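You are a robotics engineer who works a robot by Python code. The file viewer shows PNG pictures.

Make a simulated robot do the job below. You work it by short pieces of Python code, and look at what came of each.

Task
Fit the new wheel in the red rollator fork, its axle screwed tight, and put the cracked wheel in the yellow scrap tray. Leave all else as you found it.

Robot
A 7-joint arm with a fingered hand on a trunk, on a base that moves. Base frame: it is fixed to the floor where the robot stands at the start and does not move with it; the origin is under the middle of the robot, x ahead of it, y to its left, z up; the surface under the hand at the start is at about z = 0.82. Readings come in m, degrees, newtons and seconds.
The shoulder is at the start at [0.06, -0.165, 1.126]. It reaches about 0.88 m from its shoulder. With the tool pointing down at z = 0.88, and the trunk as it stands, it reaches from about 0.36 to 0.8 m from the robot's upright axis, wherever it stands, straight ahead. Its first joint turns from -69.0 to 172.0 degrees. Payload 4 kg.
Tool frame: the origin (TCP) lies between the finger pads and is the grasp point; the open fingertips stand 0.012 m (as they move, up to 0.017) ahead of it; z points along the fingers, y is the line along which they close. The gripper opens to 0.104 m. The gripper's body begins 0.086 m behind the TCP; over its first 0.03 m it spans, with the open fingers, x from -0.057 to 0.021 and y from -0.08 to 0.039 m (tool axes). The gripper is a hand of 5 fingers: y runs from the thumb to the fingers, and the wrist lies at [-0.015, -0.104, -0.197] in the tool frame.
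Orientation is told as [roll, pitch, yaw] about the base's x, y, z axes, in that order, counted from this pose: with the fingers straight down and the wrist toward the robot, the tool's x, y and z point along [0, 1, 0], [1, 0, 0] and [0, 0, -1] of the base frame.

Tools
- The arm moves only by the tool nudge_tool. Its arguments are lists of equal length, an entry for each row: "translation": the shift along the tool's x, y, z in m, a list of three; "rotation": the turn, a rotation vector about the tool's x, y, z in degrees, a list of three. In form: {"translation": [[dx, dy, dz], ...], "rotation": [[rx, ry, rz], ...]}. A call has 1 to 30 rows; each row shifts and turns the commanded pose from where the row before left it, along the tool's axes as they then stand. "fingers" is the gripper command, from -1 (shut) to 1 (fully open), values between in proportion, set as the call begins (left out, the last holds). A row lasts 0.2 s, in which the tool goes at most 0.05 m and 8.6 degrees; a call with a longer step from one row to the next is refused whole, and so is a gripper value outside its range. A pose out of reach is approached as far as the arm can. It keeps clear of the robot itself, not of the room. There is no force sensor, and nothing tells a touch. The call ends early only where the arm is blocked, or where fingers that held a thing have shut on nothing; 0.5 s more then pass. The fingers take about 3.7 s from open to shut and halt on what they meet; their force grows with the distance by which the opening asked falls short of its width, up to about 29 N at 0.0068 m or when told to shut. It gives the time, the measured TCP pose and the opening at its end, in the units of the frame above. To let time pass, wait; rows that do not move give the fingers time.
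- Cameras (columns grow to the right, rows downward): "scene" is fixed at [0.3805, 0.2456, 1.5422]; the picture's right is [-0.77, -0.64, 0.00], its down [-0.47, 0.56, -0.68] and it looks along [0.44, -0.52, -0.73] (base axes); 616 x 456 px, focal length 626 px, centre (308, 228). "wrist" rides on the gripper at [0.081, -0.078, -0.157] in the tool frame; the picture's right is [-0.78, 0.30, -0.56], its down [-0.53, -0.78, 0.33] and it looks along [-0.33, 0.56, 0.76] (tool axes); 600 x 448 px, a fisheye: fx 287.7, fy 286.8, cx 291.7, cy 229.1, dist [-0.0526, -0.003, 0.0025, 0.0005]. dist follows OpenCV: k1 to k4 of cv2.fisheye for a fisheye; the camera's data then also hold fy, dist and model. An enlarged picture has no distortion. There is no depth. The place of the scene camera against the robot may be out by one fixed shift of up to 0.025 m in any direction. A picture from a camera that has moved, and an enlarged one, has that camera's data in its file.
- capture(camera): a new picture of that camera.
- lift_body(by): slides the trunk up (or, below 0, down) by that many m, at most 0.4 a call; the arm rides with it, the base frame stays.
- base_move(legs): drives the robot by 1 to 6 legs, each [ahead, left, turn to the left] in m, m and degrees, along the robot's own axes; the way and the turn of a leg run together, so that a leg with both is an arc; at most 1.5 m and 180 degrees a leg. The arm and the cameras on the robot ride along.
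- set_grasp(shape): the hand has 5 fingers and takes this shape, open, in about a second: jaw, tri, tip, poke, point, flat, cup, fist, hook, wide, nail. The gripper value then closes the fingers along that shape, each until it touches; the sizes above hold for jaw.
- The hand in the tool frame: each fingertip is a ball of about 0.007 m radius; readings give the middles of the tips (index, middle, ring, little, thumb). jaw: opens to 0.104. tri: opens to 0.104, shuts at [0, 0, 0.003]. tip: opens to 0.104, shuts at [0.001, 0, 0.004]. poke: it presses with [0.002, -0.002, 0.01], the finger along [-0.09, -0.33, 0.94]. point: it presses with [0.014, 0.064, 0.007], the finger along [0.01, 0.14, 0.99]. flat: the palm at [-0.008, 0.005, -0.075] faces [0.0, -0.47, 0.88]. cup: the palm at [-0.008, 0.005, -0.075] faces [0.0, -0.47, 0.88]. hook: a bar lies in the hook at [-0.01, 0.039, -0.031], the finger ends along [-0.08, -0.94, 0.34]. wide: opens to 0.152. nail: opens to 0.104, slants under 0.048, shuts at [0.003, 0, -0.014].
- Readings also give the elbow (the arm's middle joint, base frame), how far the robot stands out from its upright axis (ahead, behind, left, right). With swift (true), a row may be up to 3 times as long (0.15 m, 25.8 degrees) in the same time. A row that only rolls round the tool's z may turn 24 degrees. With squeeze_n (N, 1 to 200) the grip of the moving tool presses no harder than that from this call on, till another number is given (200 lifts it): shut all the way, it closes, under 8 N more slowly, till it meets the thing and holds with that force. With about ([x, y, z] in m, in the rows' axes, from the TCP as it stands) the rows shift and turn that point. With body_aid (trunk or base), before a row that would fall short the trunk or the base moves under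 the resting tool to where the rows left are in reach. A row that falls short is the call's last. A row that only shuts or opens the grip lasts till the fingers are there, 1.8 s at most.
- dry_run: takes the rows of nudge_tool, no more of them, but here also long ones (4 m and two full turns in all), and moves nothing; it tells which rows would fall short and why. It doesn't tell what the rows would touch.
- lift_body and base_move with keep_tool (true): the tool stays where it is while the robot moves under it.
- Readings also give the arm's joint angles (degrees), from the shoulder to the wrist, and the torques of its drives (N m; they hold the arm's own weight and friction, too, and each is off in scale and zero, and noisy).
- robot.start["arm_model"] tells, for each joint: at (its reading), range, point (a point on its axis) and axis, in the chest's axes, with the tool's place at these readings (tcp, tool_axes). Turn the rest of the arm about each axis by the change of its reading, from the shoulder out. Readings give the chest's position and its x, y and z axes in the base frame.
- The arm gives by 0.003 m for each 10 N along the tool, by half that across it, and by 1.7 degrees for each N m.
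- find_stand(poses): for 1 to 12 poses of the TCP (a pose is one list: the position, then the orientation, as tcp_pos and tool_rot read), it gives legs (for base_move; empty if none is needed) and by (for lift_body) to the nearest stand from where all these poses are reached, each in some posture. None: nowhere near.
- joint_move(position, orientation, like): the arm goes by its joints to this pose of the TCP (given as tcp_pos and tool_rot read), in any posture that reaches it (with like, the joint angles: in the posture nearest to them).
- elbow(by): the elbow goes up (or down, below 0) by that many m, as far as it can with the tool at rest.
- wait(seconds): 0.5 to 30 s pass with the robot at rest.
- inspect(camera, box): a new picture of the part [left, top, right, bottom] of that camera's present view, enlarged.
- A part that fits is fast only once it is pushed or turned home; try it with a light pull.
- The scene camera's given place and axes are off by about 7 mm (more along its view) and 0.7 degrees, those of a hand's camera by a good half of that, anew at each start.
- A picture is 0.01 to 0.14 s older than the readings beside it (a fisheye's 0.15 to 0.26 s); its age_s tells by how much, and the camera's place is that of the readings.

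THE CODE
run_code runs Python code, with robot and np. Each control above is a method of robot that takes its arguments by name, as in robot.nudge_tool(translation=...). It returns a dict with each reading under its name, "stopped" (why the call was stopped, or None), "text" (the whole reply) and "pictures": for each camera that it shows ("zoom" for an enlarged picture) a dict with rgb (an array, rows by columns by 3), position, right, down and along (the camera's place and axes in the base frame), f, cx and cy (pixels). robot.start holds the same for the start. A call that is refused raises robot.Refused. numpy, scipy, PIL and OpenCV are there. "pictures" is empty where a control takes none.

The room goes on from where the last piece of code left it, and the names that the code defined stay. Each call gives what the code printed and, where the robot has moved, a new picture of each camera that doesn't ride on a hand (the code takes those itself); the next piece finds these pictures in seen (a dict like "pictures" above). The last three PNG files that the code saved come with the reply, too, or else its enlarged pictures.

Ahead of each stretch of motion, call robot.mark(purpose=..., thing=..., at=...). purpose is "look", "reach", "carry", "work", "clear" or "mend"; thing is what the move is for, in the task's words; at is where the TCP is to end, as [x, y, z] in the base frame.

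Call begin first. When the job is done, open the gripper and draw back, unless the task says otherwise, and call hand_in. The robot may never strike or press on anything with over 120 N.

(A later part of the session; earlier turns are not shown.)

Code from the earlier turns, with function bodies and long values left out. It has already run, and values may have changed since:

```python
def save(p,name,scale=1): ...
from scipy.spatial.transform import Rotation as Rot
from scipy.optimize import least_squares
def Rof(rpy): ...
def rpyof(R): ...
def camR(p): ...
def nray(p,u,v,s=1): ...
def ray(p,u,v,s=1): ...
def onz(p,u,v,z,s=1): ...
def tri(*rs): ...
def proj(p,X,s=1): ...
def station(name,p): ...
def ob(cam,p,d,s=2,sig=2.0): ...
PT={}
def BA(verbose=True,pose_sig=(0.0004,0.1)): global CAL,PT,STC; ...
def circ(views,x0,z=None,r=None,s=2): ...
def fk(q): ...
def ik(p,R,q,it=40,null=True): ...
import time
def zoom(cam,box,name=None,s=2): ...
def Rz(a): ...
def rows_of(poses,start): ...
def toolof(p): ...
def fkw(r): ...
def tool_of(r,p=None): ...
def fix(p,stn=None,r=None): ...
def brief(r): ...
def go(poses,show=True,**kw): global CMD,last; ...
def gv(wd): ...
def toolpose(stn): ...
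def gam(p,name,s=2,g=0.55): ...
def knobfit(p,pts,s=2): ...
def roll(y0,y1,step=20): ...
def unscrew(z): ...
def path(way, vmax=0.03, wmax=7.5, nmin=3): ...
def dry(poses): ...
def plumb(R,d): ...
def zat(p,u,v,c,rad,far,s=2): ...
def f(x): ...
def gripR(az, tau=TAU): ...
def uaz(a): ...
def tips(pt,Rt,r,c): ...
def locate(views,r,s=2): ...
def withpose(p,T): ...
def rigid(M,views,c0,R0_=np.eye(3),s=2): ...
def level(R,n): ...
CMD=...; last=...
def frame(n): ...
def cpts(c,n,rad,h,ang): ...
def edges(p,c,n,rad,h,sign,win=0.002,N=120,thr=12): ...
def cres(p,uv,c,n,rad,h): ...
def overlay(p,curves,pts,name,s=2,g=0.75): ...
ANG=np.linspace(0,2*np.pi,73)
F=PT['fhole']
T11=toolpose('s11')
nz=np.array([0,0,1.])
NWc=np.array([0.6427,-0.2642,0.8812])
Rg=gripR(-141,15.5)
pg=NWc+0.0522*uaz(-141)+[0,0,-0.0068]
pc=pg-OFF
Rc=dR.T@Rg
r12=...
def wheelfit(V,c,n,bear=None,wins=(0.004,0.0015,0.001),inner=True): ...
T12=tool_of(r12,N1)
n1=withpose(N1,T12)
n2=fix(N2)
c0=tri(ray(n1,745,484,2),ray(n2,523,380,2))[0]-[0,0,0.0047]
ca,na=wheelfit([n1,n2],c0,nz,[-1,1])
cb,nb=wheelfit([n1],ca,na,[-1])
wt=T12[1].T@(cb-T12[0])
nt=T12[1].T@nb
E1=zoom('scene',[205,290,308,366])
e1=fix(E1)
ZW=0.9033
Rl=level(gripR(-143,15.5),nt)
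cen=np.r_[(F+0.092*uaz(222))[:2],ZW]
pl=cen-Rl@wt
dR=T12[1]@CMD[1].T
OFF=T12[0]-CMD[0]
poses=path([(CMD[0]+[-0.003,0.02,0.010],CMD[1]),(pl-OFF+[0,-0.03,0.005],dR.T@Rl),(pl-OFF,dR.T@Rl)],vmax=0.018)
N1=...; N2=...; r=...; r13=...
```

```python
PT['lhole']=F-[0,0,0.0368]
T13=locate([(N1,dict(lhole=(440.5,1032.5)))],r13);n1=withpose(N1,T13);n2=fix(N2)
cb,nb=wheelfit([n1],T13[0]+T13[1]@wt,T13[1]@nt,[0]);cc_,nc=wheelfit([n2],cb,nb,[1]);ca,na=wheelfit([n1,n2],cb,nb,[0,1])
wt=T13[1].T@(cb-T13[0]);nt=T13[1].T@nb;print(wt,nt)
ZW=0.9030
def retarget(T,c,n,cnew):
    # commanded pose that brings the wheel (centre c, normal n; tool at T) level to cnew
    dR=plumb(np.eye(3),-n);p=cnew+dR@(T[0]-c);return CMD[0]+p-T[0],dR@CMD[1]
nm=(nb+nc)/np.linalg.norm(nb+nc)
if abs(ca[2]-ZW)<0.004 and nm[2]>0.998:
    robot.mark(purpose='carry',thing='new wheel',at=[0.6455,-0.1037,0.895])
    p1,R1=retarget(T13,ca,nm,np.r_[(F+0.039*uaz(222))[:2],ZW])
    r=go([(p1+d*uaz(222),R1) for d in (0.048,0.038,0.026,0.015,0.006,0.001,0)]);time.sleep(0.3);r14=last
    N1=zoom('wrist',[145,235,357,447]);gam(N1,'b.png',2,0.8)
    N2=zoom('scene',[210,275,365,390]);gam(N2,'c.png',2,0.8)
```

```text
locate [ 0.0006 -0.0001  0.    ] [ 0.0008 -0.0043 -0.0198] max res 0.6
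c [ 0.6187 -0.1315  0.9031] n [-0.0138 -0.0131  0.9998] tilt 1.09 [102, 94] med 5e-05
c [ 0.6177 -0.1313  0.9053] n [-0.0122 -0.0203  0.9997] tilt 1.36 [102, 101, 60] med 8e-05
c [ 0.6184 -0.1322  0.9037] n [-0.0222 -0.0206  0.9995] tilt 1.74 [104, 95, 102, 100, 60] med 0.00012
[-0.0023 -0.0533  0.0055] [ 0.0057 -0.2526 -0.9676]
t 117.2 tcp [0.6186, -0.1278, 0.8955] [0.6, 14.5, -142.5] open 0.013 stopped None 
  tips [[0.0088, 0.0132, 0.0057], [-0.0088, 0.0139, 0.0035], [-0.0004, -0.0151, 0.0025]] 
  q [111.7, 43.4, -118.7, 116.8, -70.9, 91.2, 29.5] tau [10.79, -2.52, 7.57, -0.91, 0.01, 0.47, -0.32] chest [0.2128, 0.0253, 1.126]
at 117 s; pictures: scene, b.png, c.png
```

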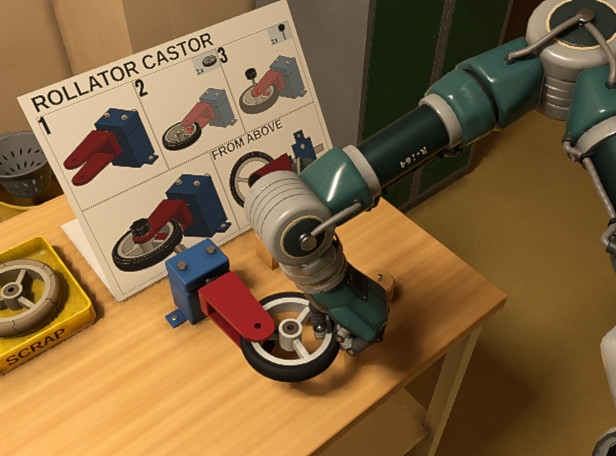

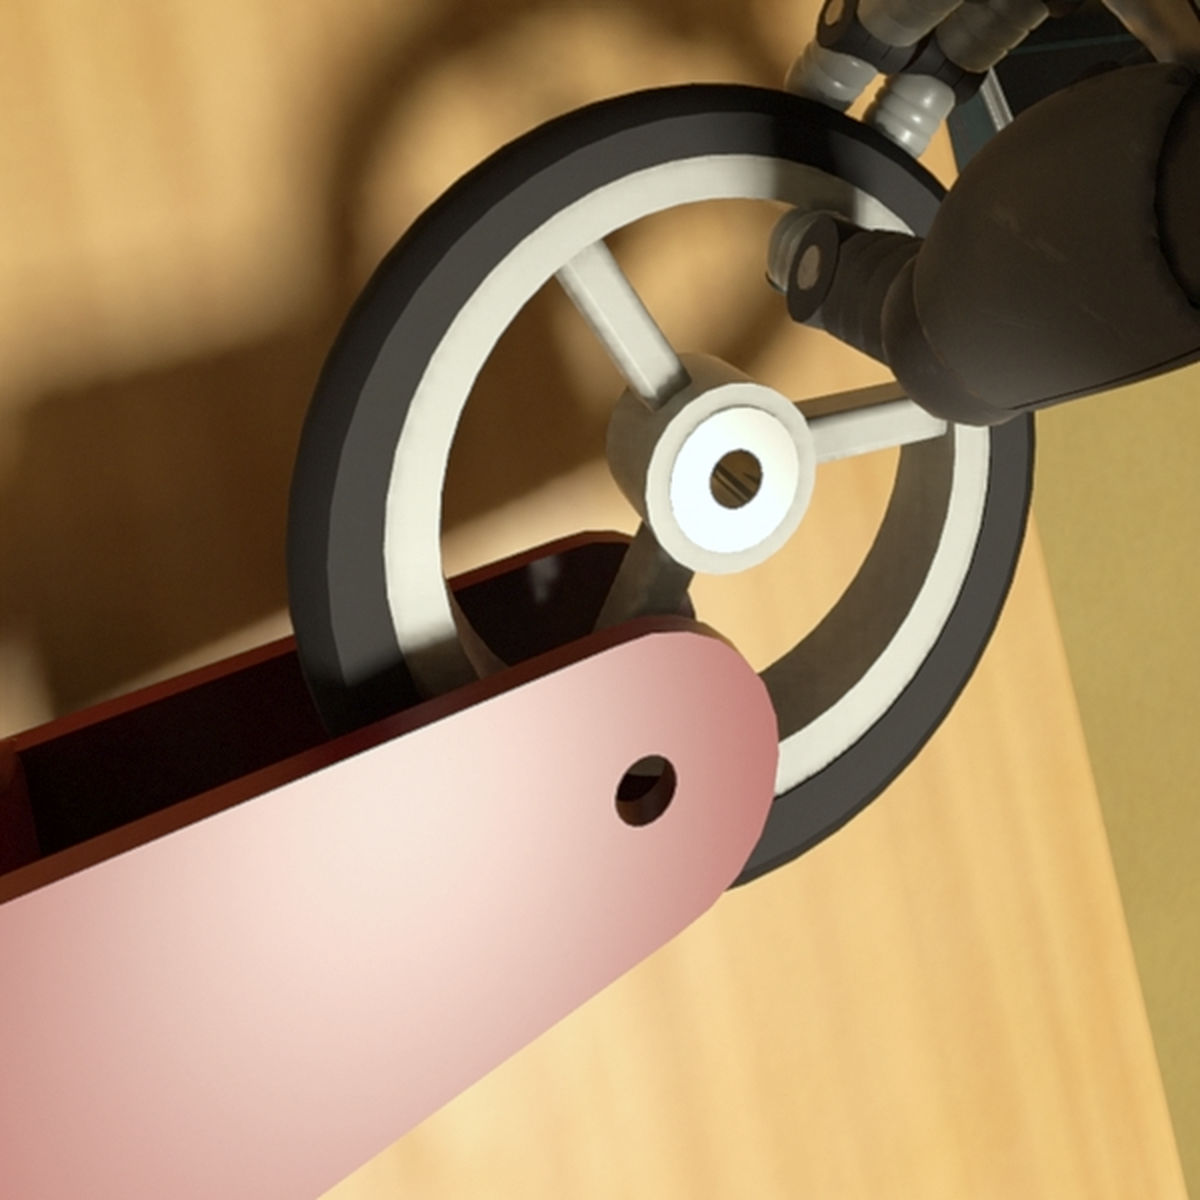

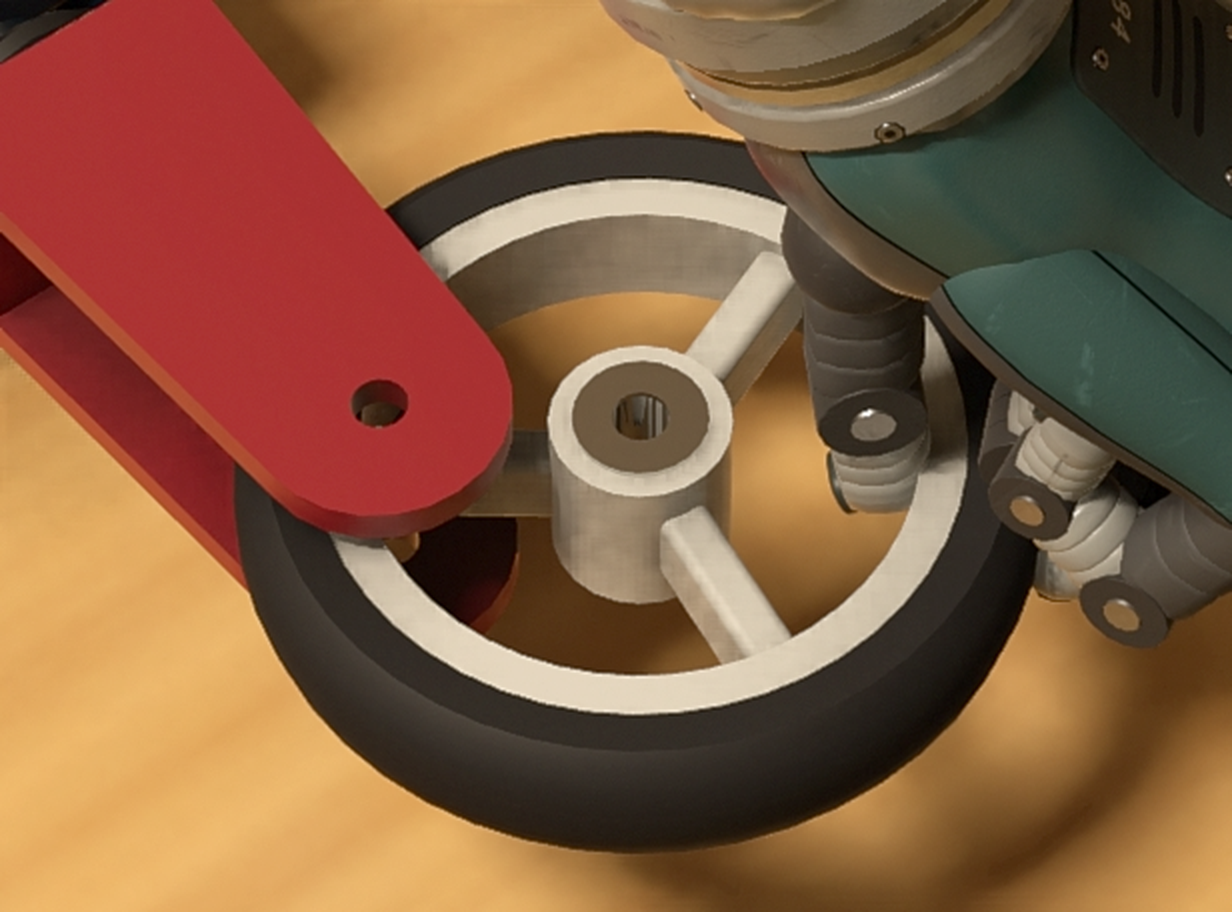

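```python
def joint(Nw,Ns,r,picks,c,n,bear=(-1,1),wins=(0.003,0.0012,0.0008)):
    pt,Rt=tool_of(r,Nw);T=locate([(Nw,picks)],r);ns=fix(Ns)
    x=np.r_[c,n[0]/20,n[1]/20,T[0]-pt,0,0,0]
    def un(x):
        n=np.array([x[3]*20,x[4]*20,1]);return x[:3],n/np.linalg.norm(n),(pt+x[5:8],Rot.from_rotvec(x[8:11]).as_matrix()@Rt)
    for win in wins:
        c,n,T=un(x);V=[withpose(Nw,T),ns];S=[]
        for i,p in enumerate(V):
            S.append((i,edges(p,c,n,0.0497,0,-1,win,thr=8),0.0497,0))
            if win<0.002: S.append((i,edges(p,c,n,0.0428,-0.0003,1,win,thr=6),0.0428,-0.0003))
            if bear[i]: S.append((i,edges(p,c,n,0.0104,0.0047,bear[i],min(win,0.0028),N=60,thr=6),0.0104,0.0047))
        def f(x):
            c,n,T=un(x);V=[withpose(Nw,T),ns];e=np.concatenate([cres(V[i],e,c,n,r_,h) for i,e,r_,h in S])/(win/6)
            o=[np.sign(e)*np.sqrt(np.log1p(e*e))*0.5,x[5:8]/0.0009,x[8:11]/np.radians(0.12)]
            for k,uv in picks.items(): o.append((proj(V[0],PT[k],2)[0]-np.array(uv)-.5)/0.7)
            return np.concatenate(o)
        x=least_squares(f,x,x_scale=1e-3).x
    c,n,T=un(x);V=[withpose(Nw,T),ns];e=np.concatenate([cres(V[i],e,c,n,r_,h) for i,e,r_,h in S])
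    print('c-F',c-F,'z',c[2].round(4),'n',n,'tilt',np.degrees(np.arccos(n[2])).round(2),'dpose',x[5:8],np.degrees(x[8:]),[len(s[1]) for s in S],np.median(np.abs(e)).round(5));return c,n,T
T14=locate([(N1,dict(fhole=(645.5,790.5)))],r14);n1=withpose(N1,T14);n2=fix(N2)
cb,nb=wheelfit([n1],T14[0]+T14[1]@wt,T14[1]@nt,[-1]);cc_,nc=wheelfit([n2],cb,nb,[1])
ca,na,T14=joint(N1,N2,r14,dict(fhole=(645.5,790.5)),cb,nb)
wt=T14[1].T@(ca-T14[0]);nt=T14[1].T@na;print(wt,nt)
```

```text
locate [-0.0018 -0.0009 -0.0005] [-0.0045  0.0008  0.0139] max res 2.0
c [ 0.6587 -0.0961  0.9029] n [ 0.0149 -0.0147  0.9998] tilt 1.2 [75, 71, 60] med 5e-05
c [ 0.6586 -0.0955  0.9046] n [ 0.017  -0.0233  0.9996] tilt 1.65 [82, 73, 60] med 5e-05
locate [-0.0018 -0.0009 -0.0005] [-0.0045  0.0008  0.0139] max res 2.0
c-F [-0.0283 -0.0272 -0.0111] z 0.9033 n [ 0.0164 -0.0177  0.9997] tilt 1.38 dpose [-0.0015 -0.0012 -0.0004] [0.1345 0.034  0.1524] [75, 69, 60, 83, 74, 60] 7e-05
[-0.0003 -0.0535  0.0055] [ 0.0326 -0.2533 -0.9668]
at 117 s; pictures: none, as the robot has not moved
```

```python
def findhole(p,T):
    q=withpose(p,T);c=F.copy()
    for win in (0.003,0.001):
        e=edges(q,c,nz,0.0045,0,1,win,N=48,thr=6)
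        so=least_squares(lambda x:cres(q,e,np.r_[x[:2],F[2]],nz,x[2],0),np.r_[c[:2],0.0045],x_scale=1e-3,loss='cauchy',f_scale=2e-4);c=np.r_[so.x[:2],F[2]]
    return tuple(proj(q,c,2)[0]-.5)
def look(bear):
    global N1,N2,wt,nt
    time.sleep(0.3)
    N1=zoom('wrist',[145,235,357,447]);gam(N1,'b.png',2,0.8)
    N2=zoom('scene',[195,275,350,390]);gam(N2,'c.png',2,0.8)
    pk=dict(fhole=findhole(N1,tool_of(last,N1)));print(pk);T=locate([(N1,pk)],last)
    c,n=wheelfit([withpose(N1,T)],T[0]+T[1]@wt,T[1]@nt,[bear[0]])
    c,n,T=joint(N1,N2,last,pk,c,n,bear);wt=T[1].T@(c-T[0]);nt=T[1].T@n;print(wt,nt);return c,n,T
robot.mark(purpose='carry',thing='new wheel',at=[0.6455,-0.1037,0.895])
p1,R1=retarget(T14,ca,na,np.r_[(F+0.028*uaz(222))[:2],ZW])
r=go([(p1+d*uaz(222),R1) for d in (0.0095,0.0065,0.0035,0.001,0)])
ca,na,T15=look((-1,1))
```

```text
t 118.6 tcp [0.6261, -0.1207, 0.8943] [1.8, 14.6, -142.2] open 0.0128 stopped None 
  tips [[0.0088, 0.0132, 0.0057], [-0.0084, 0.0139, 0.0037], [-0.0004, -0.0151, 0.0025]] 
  q [111.2, 41.2, -118.3, 115.4, -71.2, 91.1, 30.6] tau [10.91, -2.86, 7.73, -1.19, 0.02, 0.45, -0.27] chest [0.2127, 0.0253, 1.126]
{'fhole': (np.float64(674.3387362530809), np.float64(694.65322934355))}
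locate [-0.001   0.0005  0.0003] [ 0.0026 -0.0128  0.025 ] max res 1.1
c [ 0.6657 -0.0862  0.9029] n [-0.0177  0.0114  0.9998] tilt 1.21 [76, 65, 38] med 5e-05
locate [-0.001   0.0005  0.0003] [ 0.0026 -0.0128  0.025 ] max res 1.1
c-F [-0.0218 -0.017  -0.0117] z 0.9026 n [-0.0155  0.0089  0.9998] tilt 1.03 dpose [-0.001   0.0006  0.0002] [0.0456 0.0297 0.0256] [76, 65, 38, 88, 78, 45] 6e-05
[-0.0023 -0.0533  0.0055] [ 0.0133 -0.2467 -0.969 ]
at 119 s; pictures: scene, b.png, c.png
```

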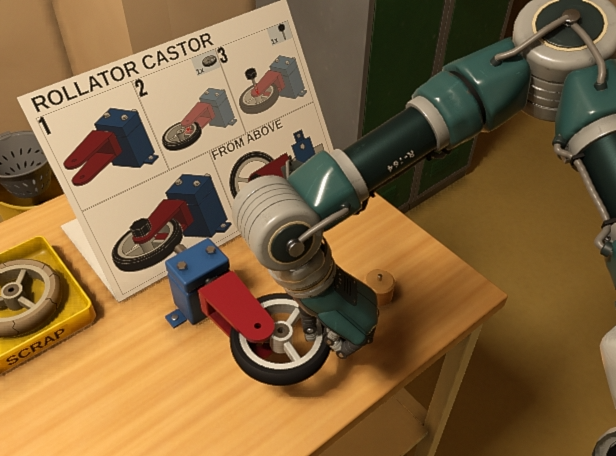

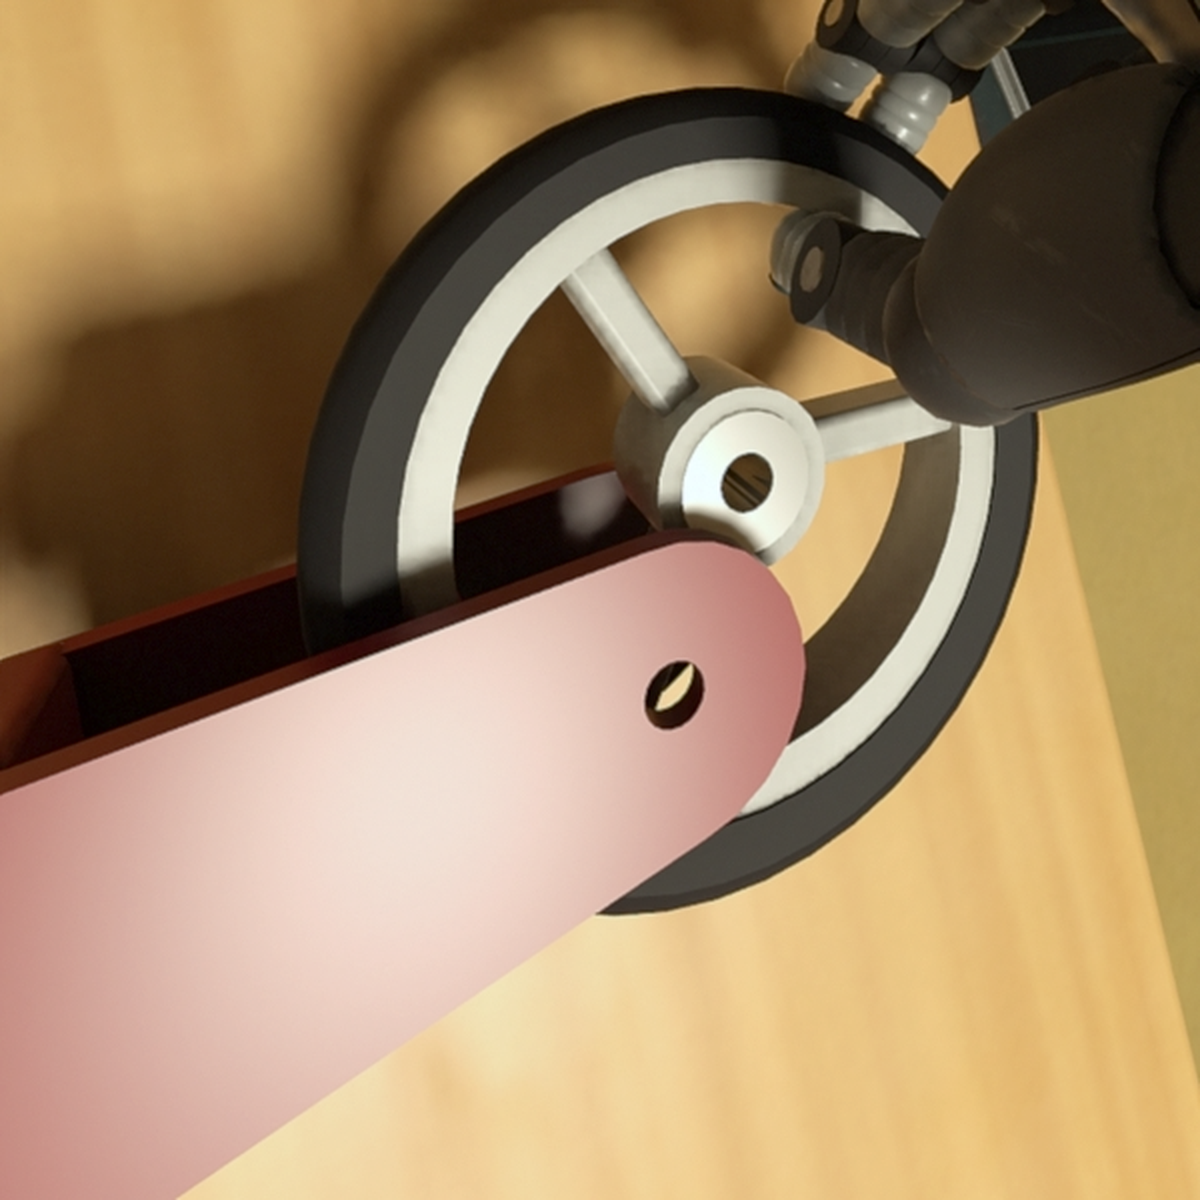

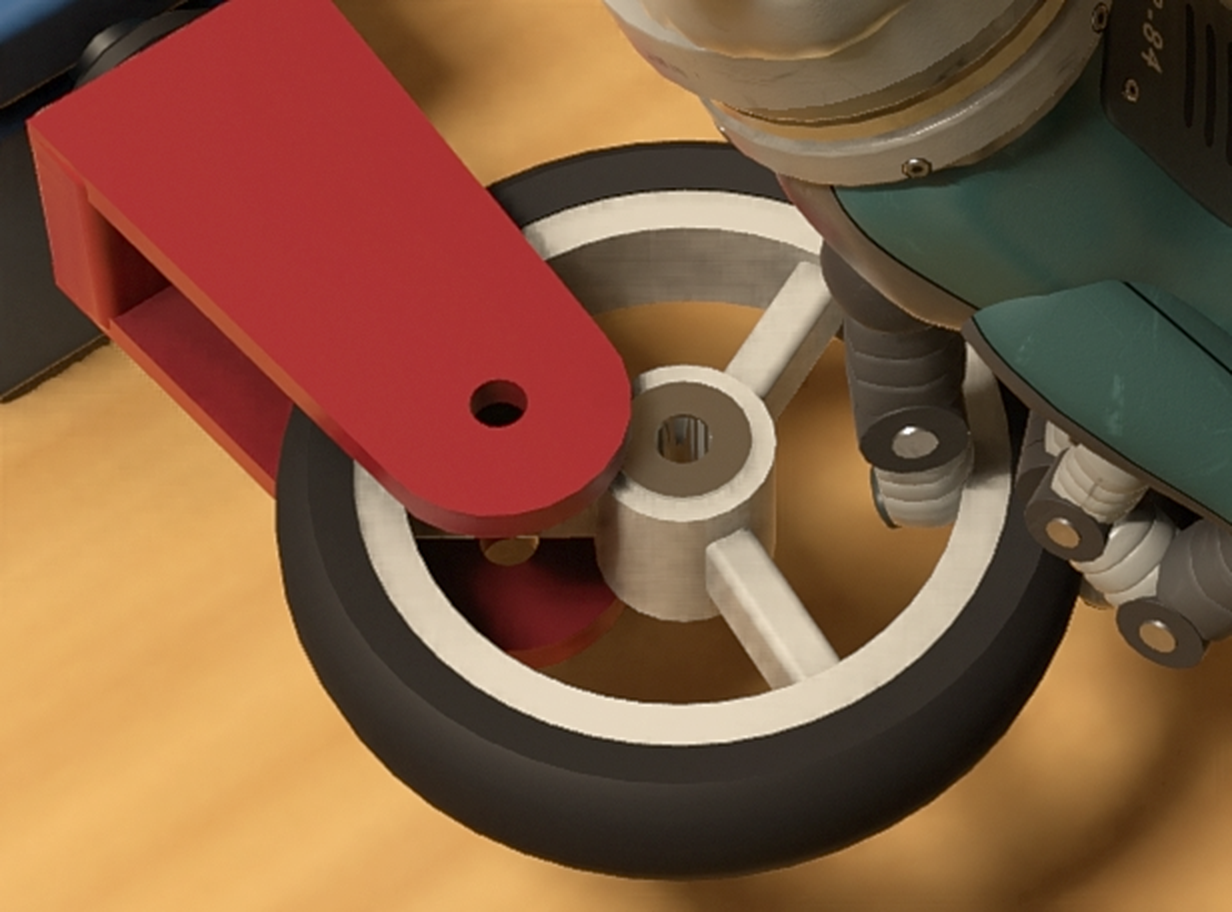

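```python
robot.mark(purpose='carry',thing='new wheel',at=[0.647,-0.1037,0.895])
nm=(na+nz)/np.linalg.norm(na+nz)
p1,R1=retarget(T15,ca,nm,np.r_[F[:2],ZW]);p0=CMD[0]
r=go([(np.r_[(p0+(p1-p0)*k)[:2],p1[2]],R1) for k in (0.1,0.28,0.48,0.68,0.85,0.96,1)])
ca,na,T16=look((0,0))
```

```text
t 120.2 tcp [0.6478, -0.102, 0.8961] [2.0, 14.4, -142.3] open 0.0128 stopped None 
  tips [[0.0088, 0.0132, 0.0057], [-0.0084, 0.0139, 0.0037], [-0.0004, -0.0151, 0.0025]] 
  q [110.5, 36.8, -117.9, 110.1, -69.7, 91.0, 29.3] tau [12.48, -2.08, 7.68, -1.64, 0.17, 0.48, -0.35] chest [0.213, 0.0256, 1.1263]
{'fhole': (np.float64(755.9306802851257), np.float64(504.0307177347503))}
locate [-0.0021 -0.0019 -0.0005] [ 0.0061 -0.0062 -0.0021] max res 2.4
c [ 0.6861 -0.0697  0.9034] n [-0.0155  0.0136  0.9998] tilt 1.18 [82, 71] med 5e-05
locate [-0.0021 -0.0019 -0.0005] [ 0.0061 -0.0062 -0.0021] max res 2.4
c-F [-0.0007 -0.0005 -0.0109] z 0.9035 n [-0.0015  0.0169  0.9999] tilt 0.97 dpose [-0.0019 -0.0018 -0.0005] [ 0.0814 -0.0607 -0.003 ] [81, 69, 73, 77] 8e-05
[-0.0023 -0.0536  0.0056] [ 0.0183 -0.2591 -0.9657]
at 120 s; pictures: scene, b.png, c.png
```

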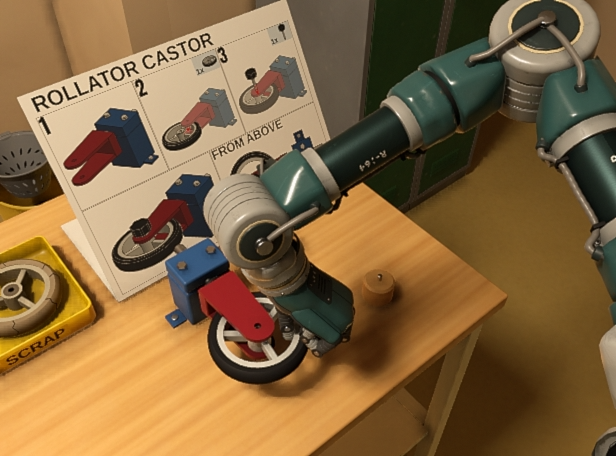

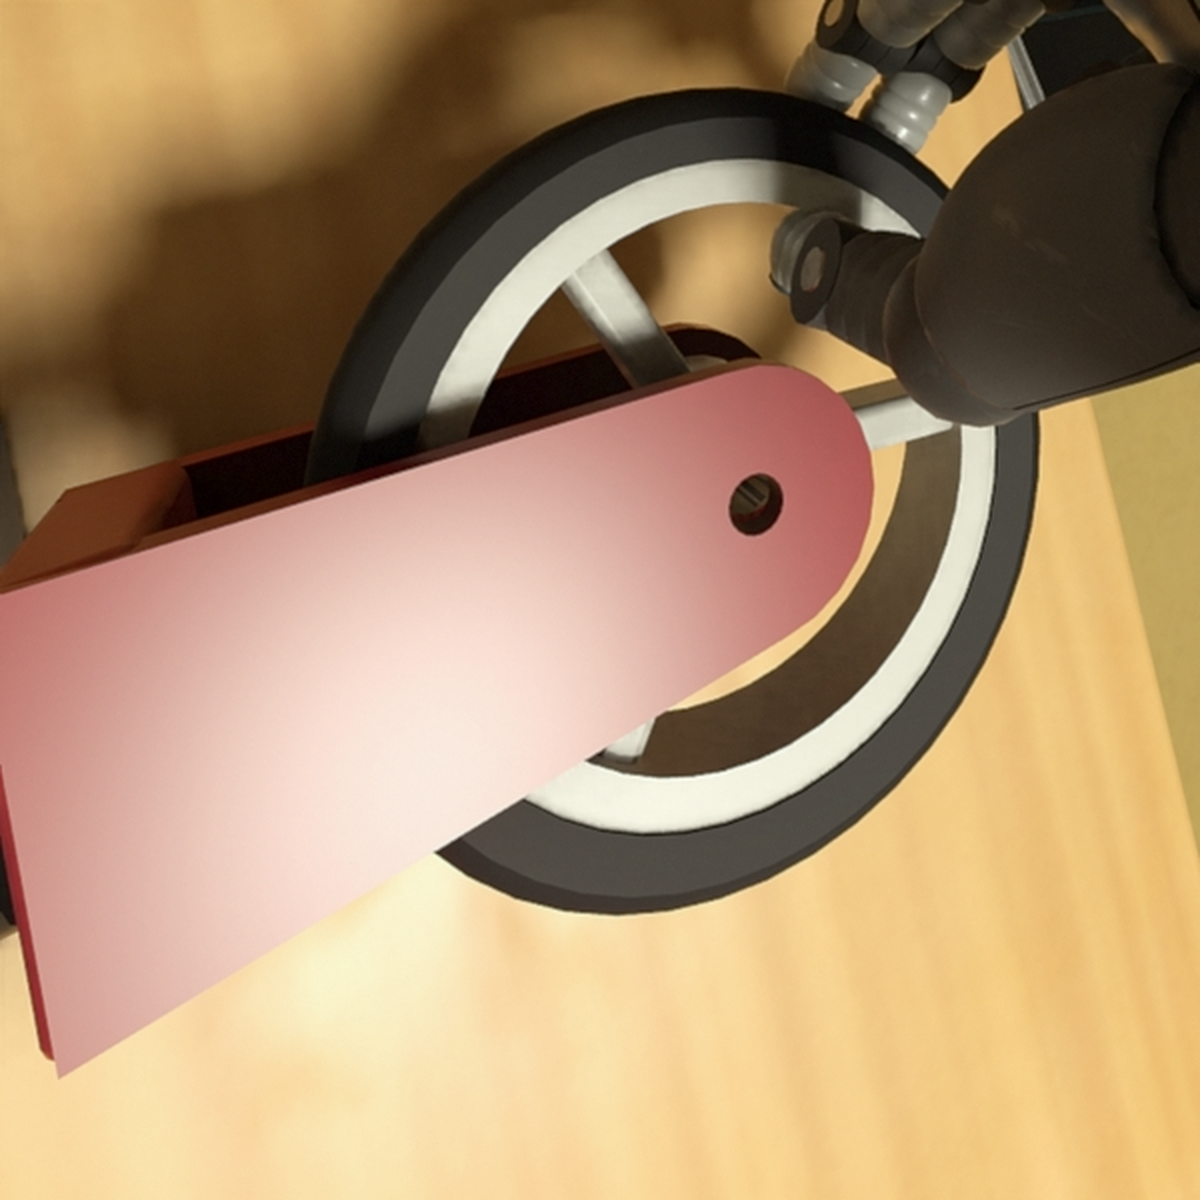

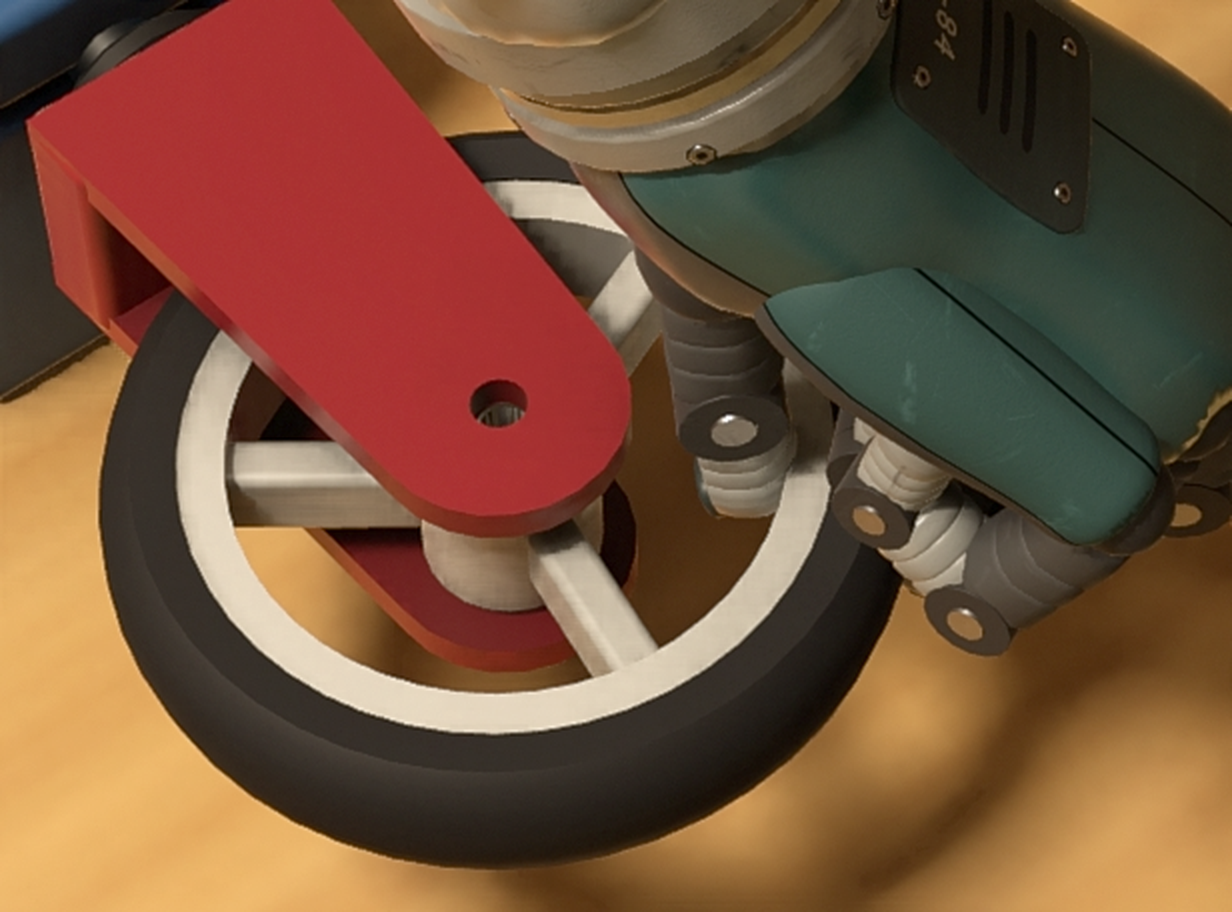

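```python
robot.mark(purpose='carry',thing='new wheel',at=[0.6466,-0.1032,0.894])
p1,R1=retarget(T16,ca,(na+nz)/np.linalg.norm(na+nz),np.r_[F[:2],0.9018])
r=go([(p1,R1),(p1,R1)])
ca,na,T16=look((0,0))
```

```text
t 121.1 tcp [0.6479, -0.1009, 0.8941] [1.4, 14.7, -142.3] open 0.0128 stopped None 
  tips [[0.0088, 0.0132, 0.0057], [-0.0084, 0.0139, 0.0037], [-0.0004, -0.0151, 0.0025]] 
  q [110.2, 37.0, -117.8, 109.9, -69.6, 90.6, 28.8] tau [11.57, -1.66, 7.67, -1.48, 0.04, 0.61, -0.35] chest [0.2129, 0.0255, 1.1264]
{'fhole': (np.float64(760.2935723109076), np.float64(489.27753232049685))}
locate [-0.0011 -0.0008 -0.0001] [ 0.0035 -0.0049  0.0008] max res 1.2
c [ 0.6872 -0.0675  0.9023] n [-0.0169  0.0019  0.9999] tilt 0.97 [79, 70] med 5e-05
locate [-0.0011 -0.0008 -0.0001] [ 0.0035 -0.0049  0.0008] max res 1.2
c-F [ 0.      0.0014 -0.0117] z 0.9026 n [-0.0135 -0.002   0.9999] tilt 0.78 dpose [-0.0009 -0.0009  0.0003] [ 0.1    -0.0166 -0.0039] [79, 70, 76, 75] 6e-05
[-0.0025 -0.0532  0.0055] [ 0.0151 -0.2439 -0.9697]
at 121 s; pictures: scene, b.png, c.png
```

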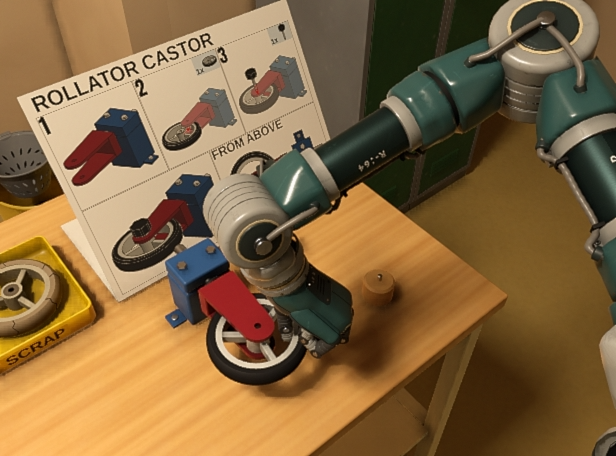

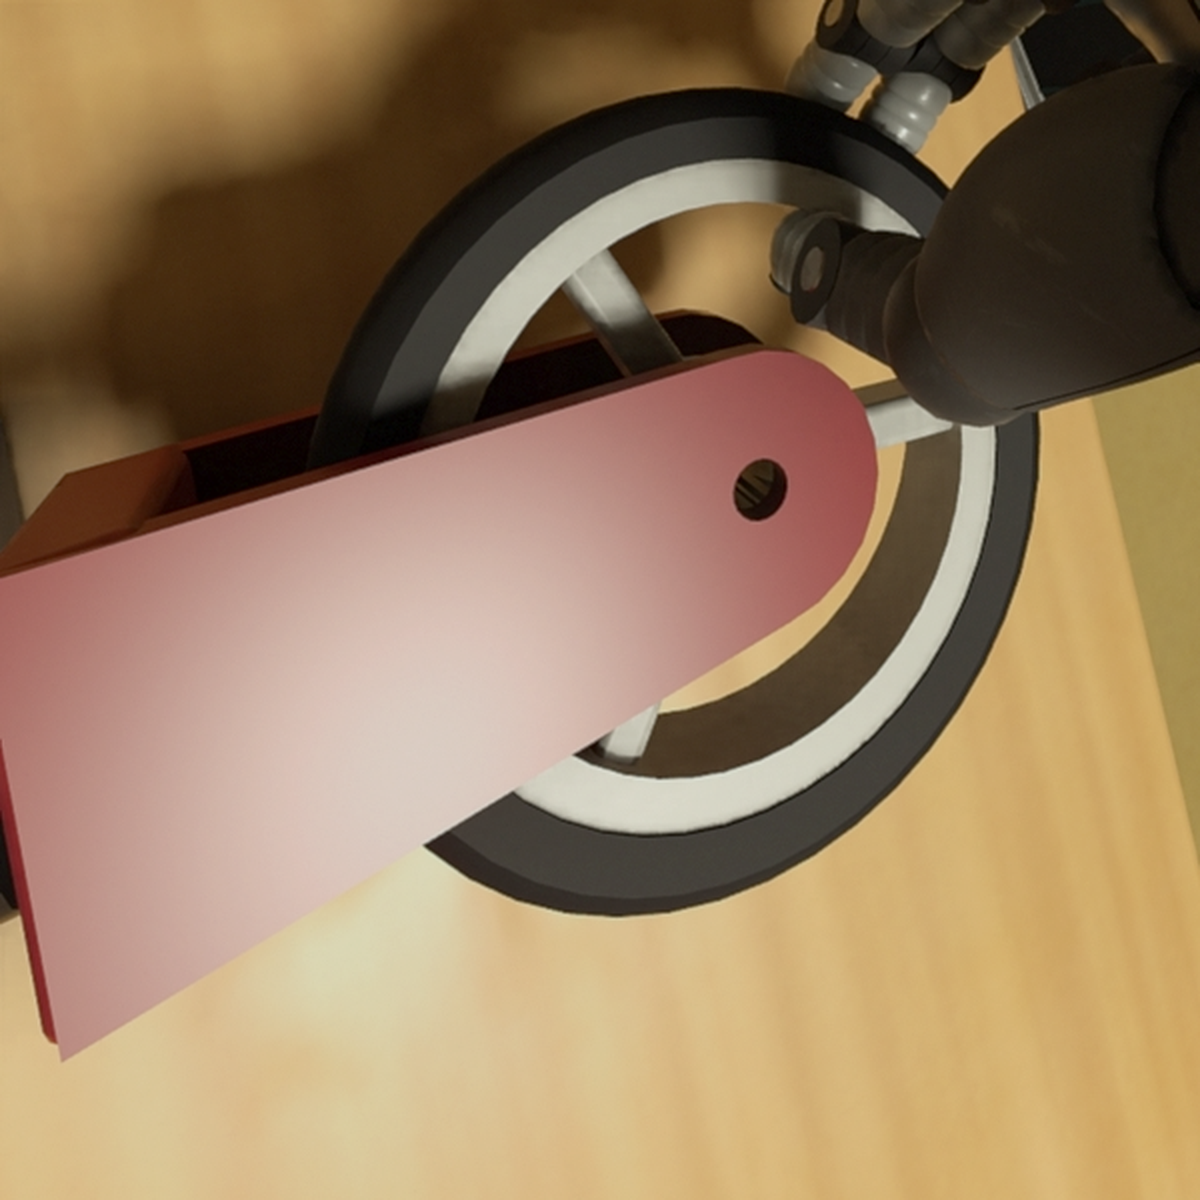

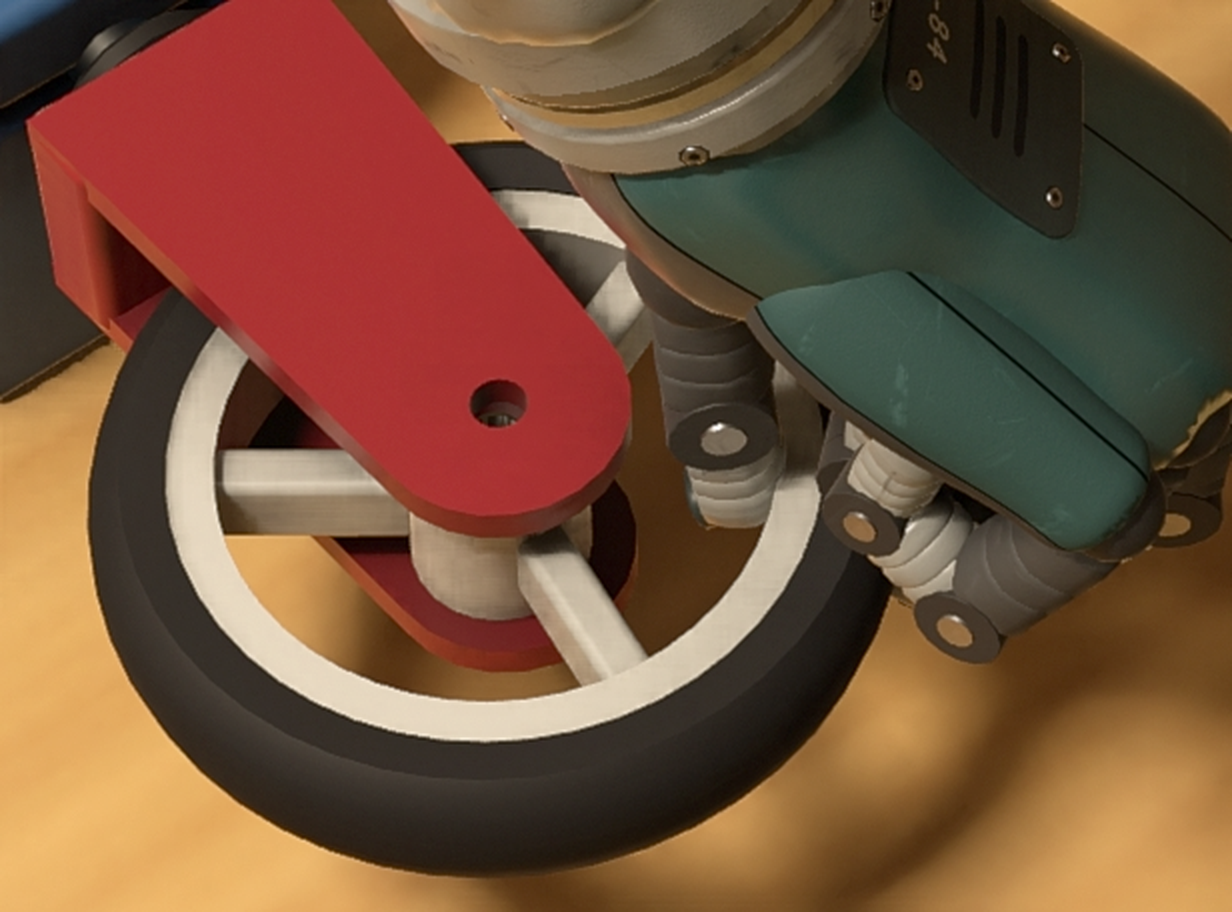

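```python
p1=CMD[0]+[0,-0.0012,-0.0002]
r=go([(p1,CMD[1]),(p1,CMD[1])])
ca,na,T16=look((0,0))
```

```text
t 121.6 tcp [0.6474, -0.1021, 0.8945] [1.3, 14.8, -142.5] open 0.0128 stopped None 
  tips [[0.0088, 0.0132, 0.0057], [-0.0084, 0.0139, 0.0037], [-0.0004, -0.0151, 0.0025]] 
  q [110.1, 37.2, -117.9, 110.1, -69.8, 90.5, 28.8] tau [11.86, -1.19, 7.22, -0.89, 0.08, 0.59, -0.31] chest [0.2129, 0.0256, 1.1264]
{'fhole': (np.float64(765.4688868658856), np.float64(494.04526873809607))}
locate [-0.0002 -0.0007 -0.0003] [ 0.0012  0.0026 -0.0066] max res 0.7
c [ 0.6881 -0.0695  0.9034] n [-0.0218 -0.0155  0.9996] tilt 1.53 [82, 69] med 5e-05
locate [-0.0002 -0.0007 -0.0003] [ 0.0012  0.0026 -0.0066] max res 0.7
c-F [ 0.0006 -0.0002 -0.0115] z 0.9029 n [-0.0228 -0.0212  0.9995] tilt 1.78 dpose [-0.0002 -0.0005 -0.0006] [ 0.06    0.0031 -0.0022] [82, 69, 74, 76] 6e-05
[-0.0017 -0.0532  0.0048] [ 0.024  -0.2262 -0.9738]
at 122 s; pictures: scene, b.png, c.png
```

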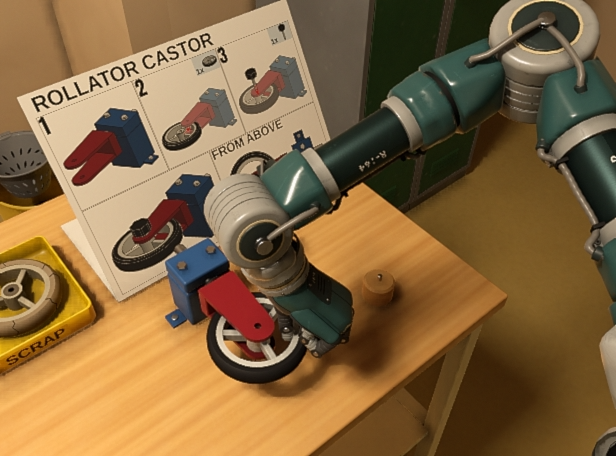

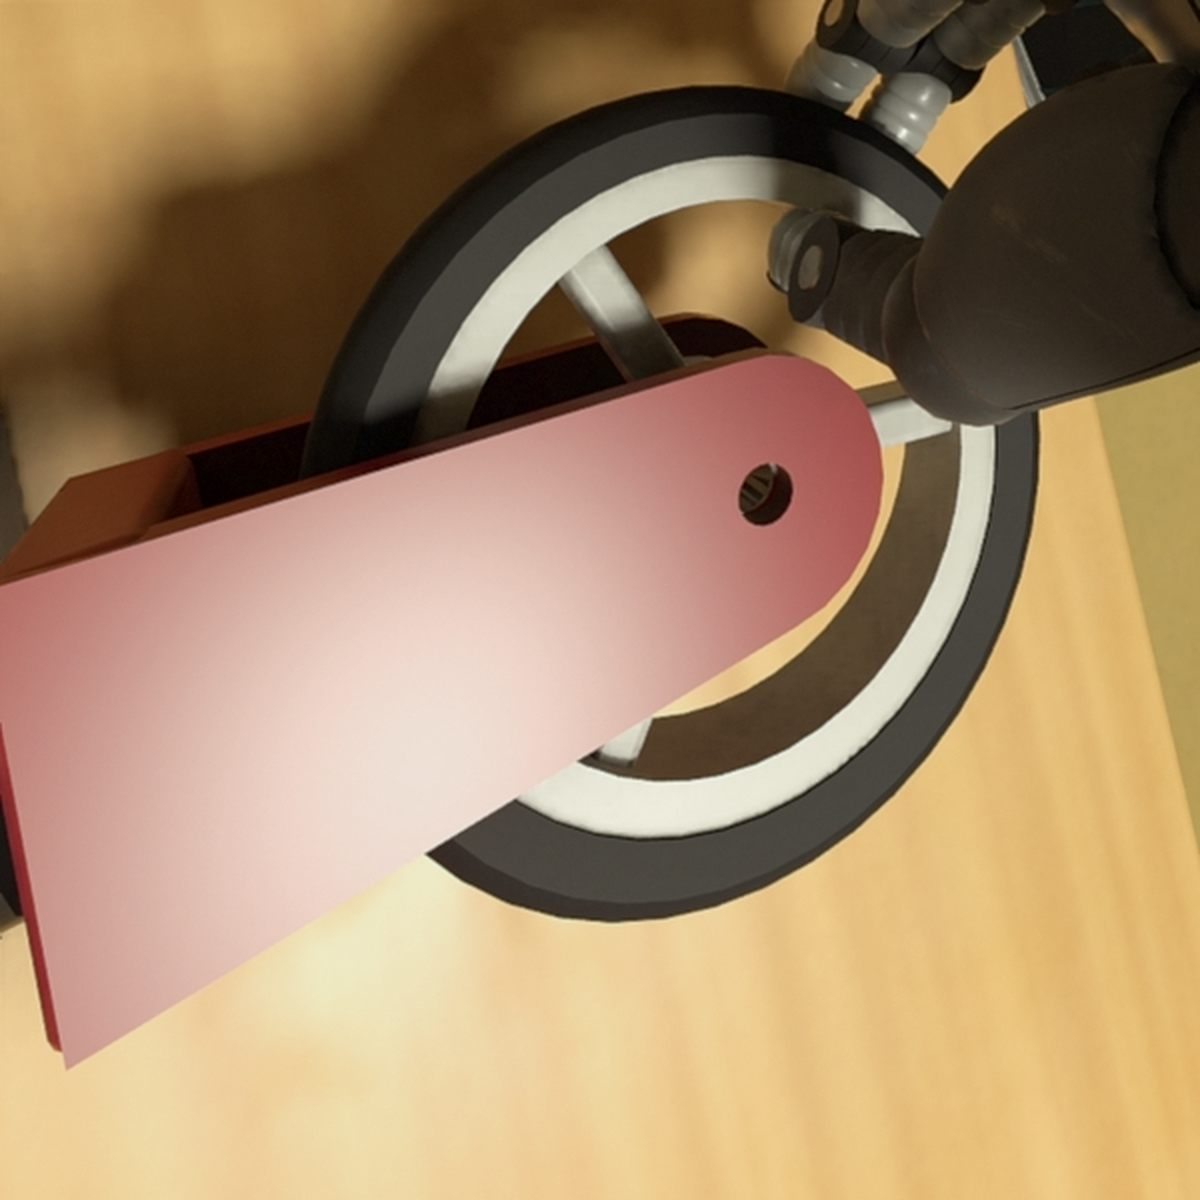

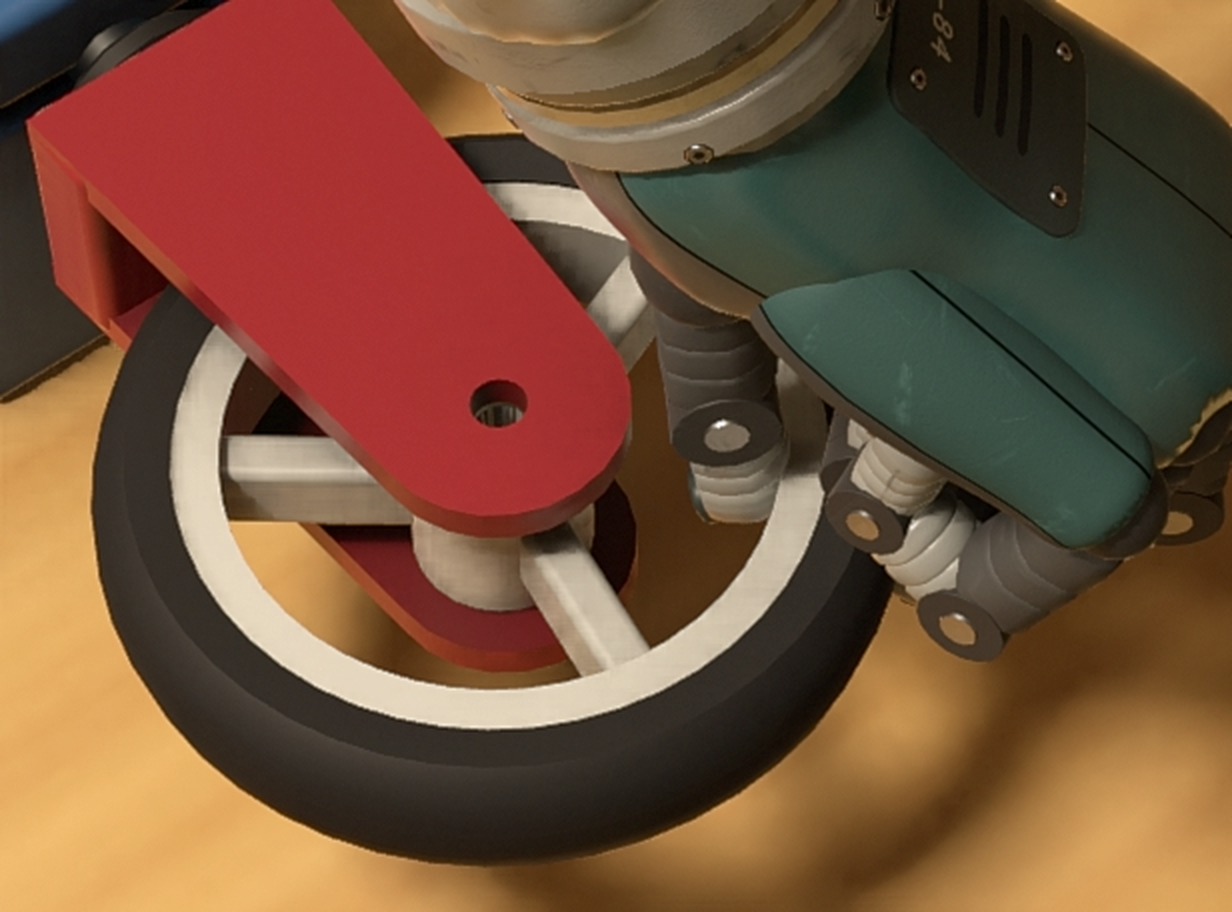

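```python
p1=CMD[0]+[-0.0007,-0.0001,0.0002]
r=go([(p1,CMD[1])],show=False)
robot.mark(purpose='clear',thing='new wheel',at=[0.644,-0.105,0.94])
r=go([CMD],fingers=gv(0.025))
ca,na,T17=look((0,0));tips(*T17,last,ca)
```

```text
t 123.4 tcp [0.6485, -0.1035, 0.895] [1.2, 14.8, -142.5] open 0.023 stopped None 
  tips [[0.0091, 0.0191, 0.005], [-0.0084, 0.0201, 0.0039], [0.0003, -0.0207, 0.0033]] 
  q [110.1, 37.3, -117.9, 110.1, -69.9, 90.5, 28.7] tau [11.36, -2.14, 6.99, -1.02, 0.09, 0.52, -0.34] chest [0.2127, 0.0255, 1.1264]
{'fhole': (np.float64(766.7440079161006), np.float64(499.882594858699))}
locate [-0.0011 -0.0006 -0.    ] [ 0.0031 -0.0065  0.0054] max res 1.3
c [ 0.6887 -0.0697  0.9041] n [-0.0013  0.004   1.    ] tilt 0.24 [81, 72] med 4e-05
locate [-0.0011 -0.0006 -0.    ] [ 0.0031 -0.0065  0.0054] max res 1.3
c-F [ 0.0011  0.0002 -0.0118] z 0.9025 n [0.0004 0.0009 1.    ] tilt 0.06 dpose [-0.0014  0.0002 -0.0015] [ 0.0695 -0.0199  0.0199] [81, 72, 81, 78] 6e-05
[-0.0022 -0.0543  0.0051] [ 0.0199 -0.2586 -0.9658]
0 [ 0.6391 -0.1211  0.884 ] r wheel 0.0719 r fork 0.071 az -133.4
1 [ 0.6275 -0.1079  0.8844] r wheel 0.0724 r fork 0.0714 az -147.4
4 [ 0.6639 -0.0909  0.8957] r wheel 0.033 r fork 0.0321 az -138.2
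at 123 s; pictures: scene, b.png, c.png
```

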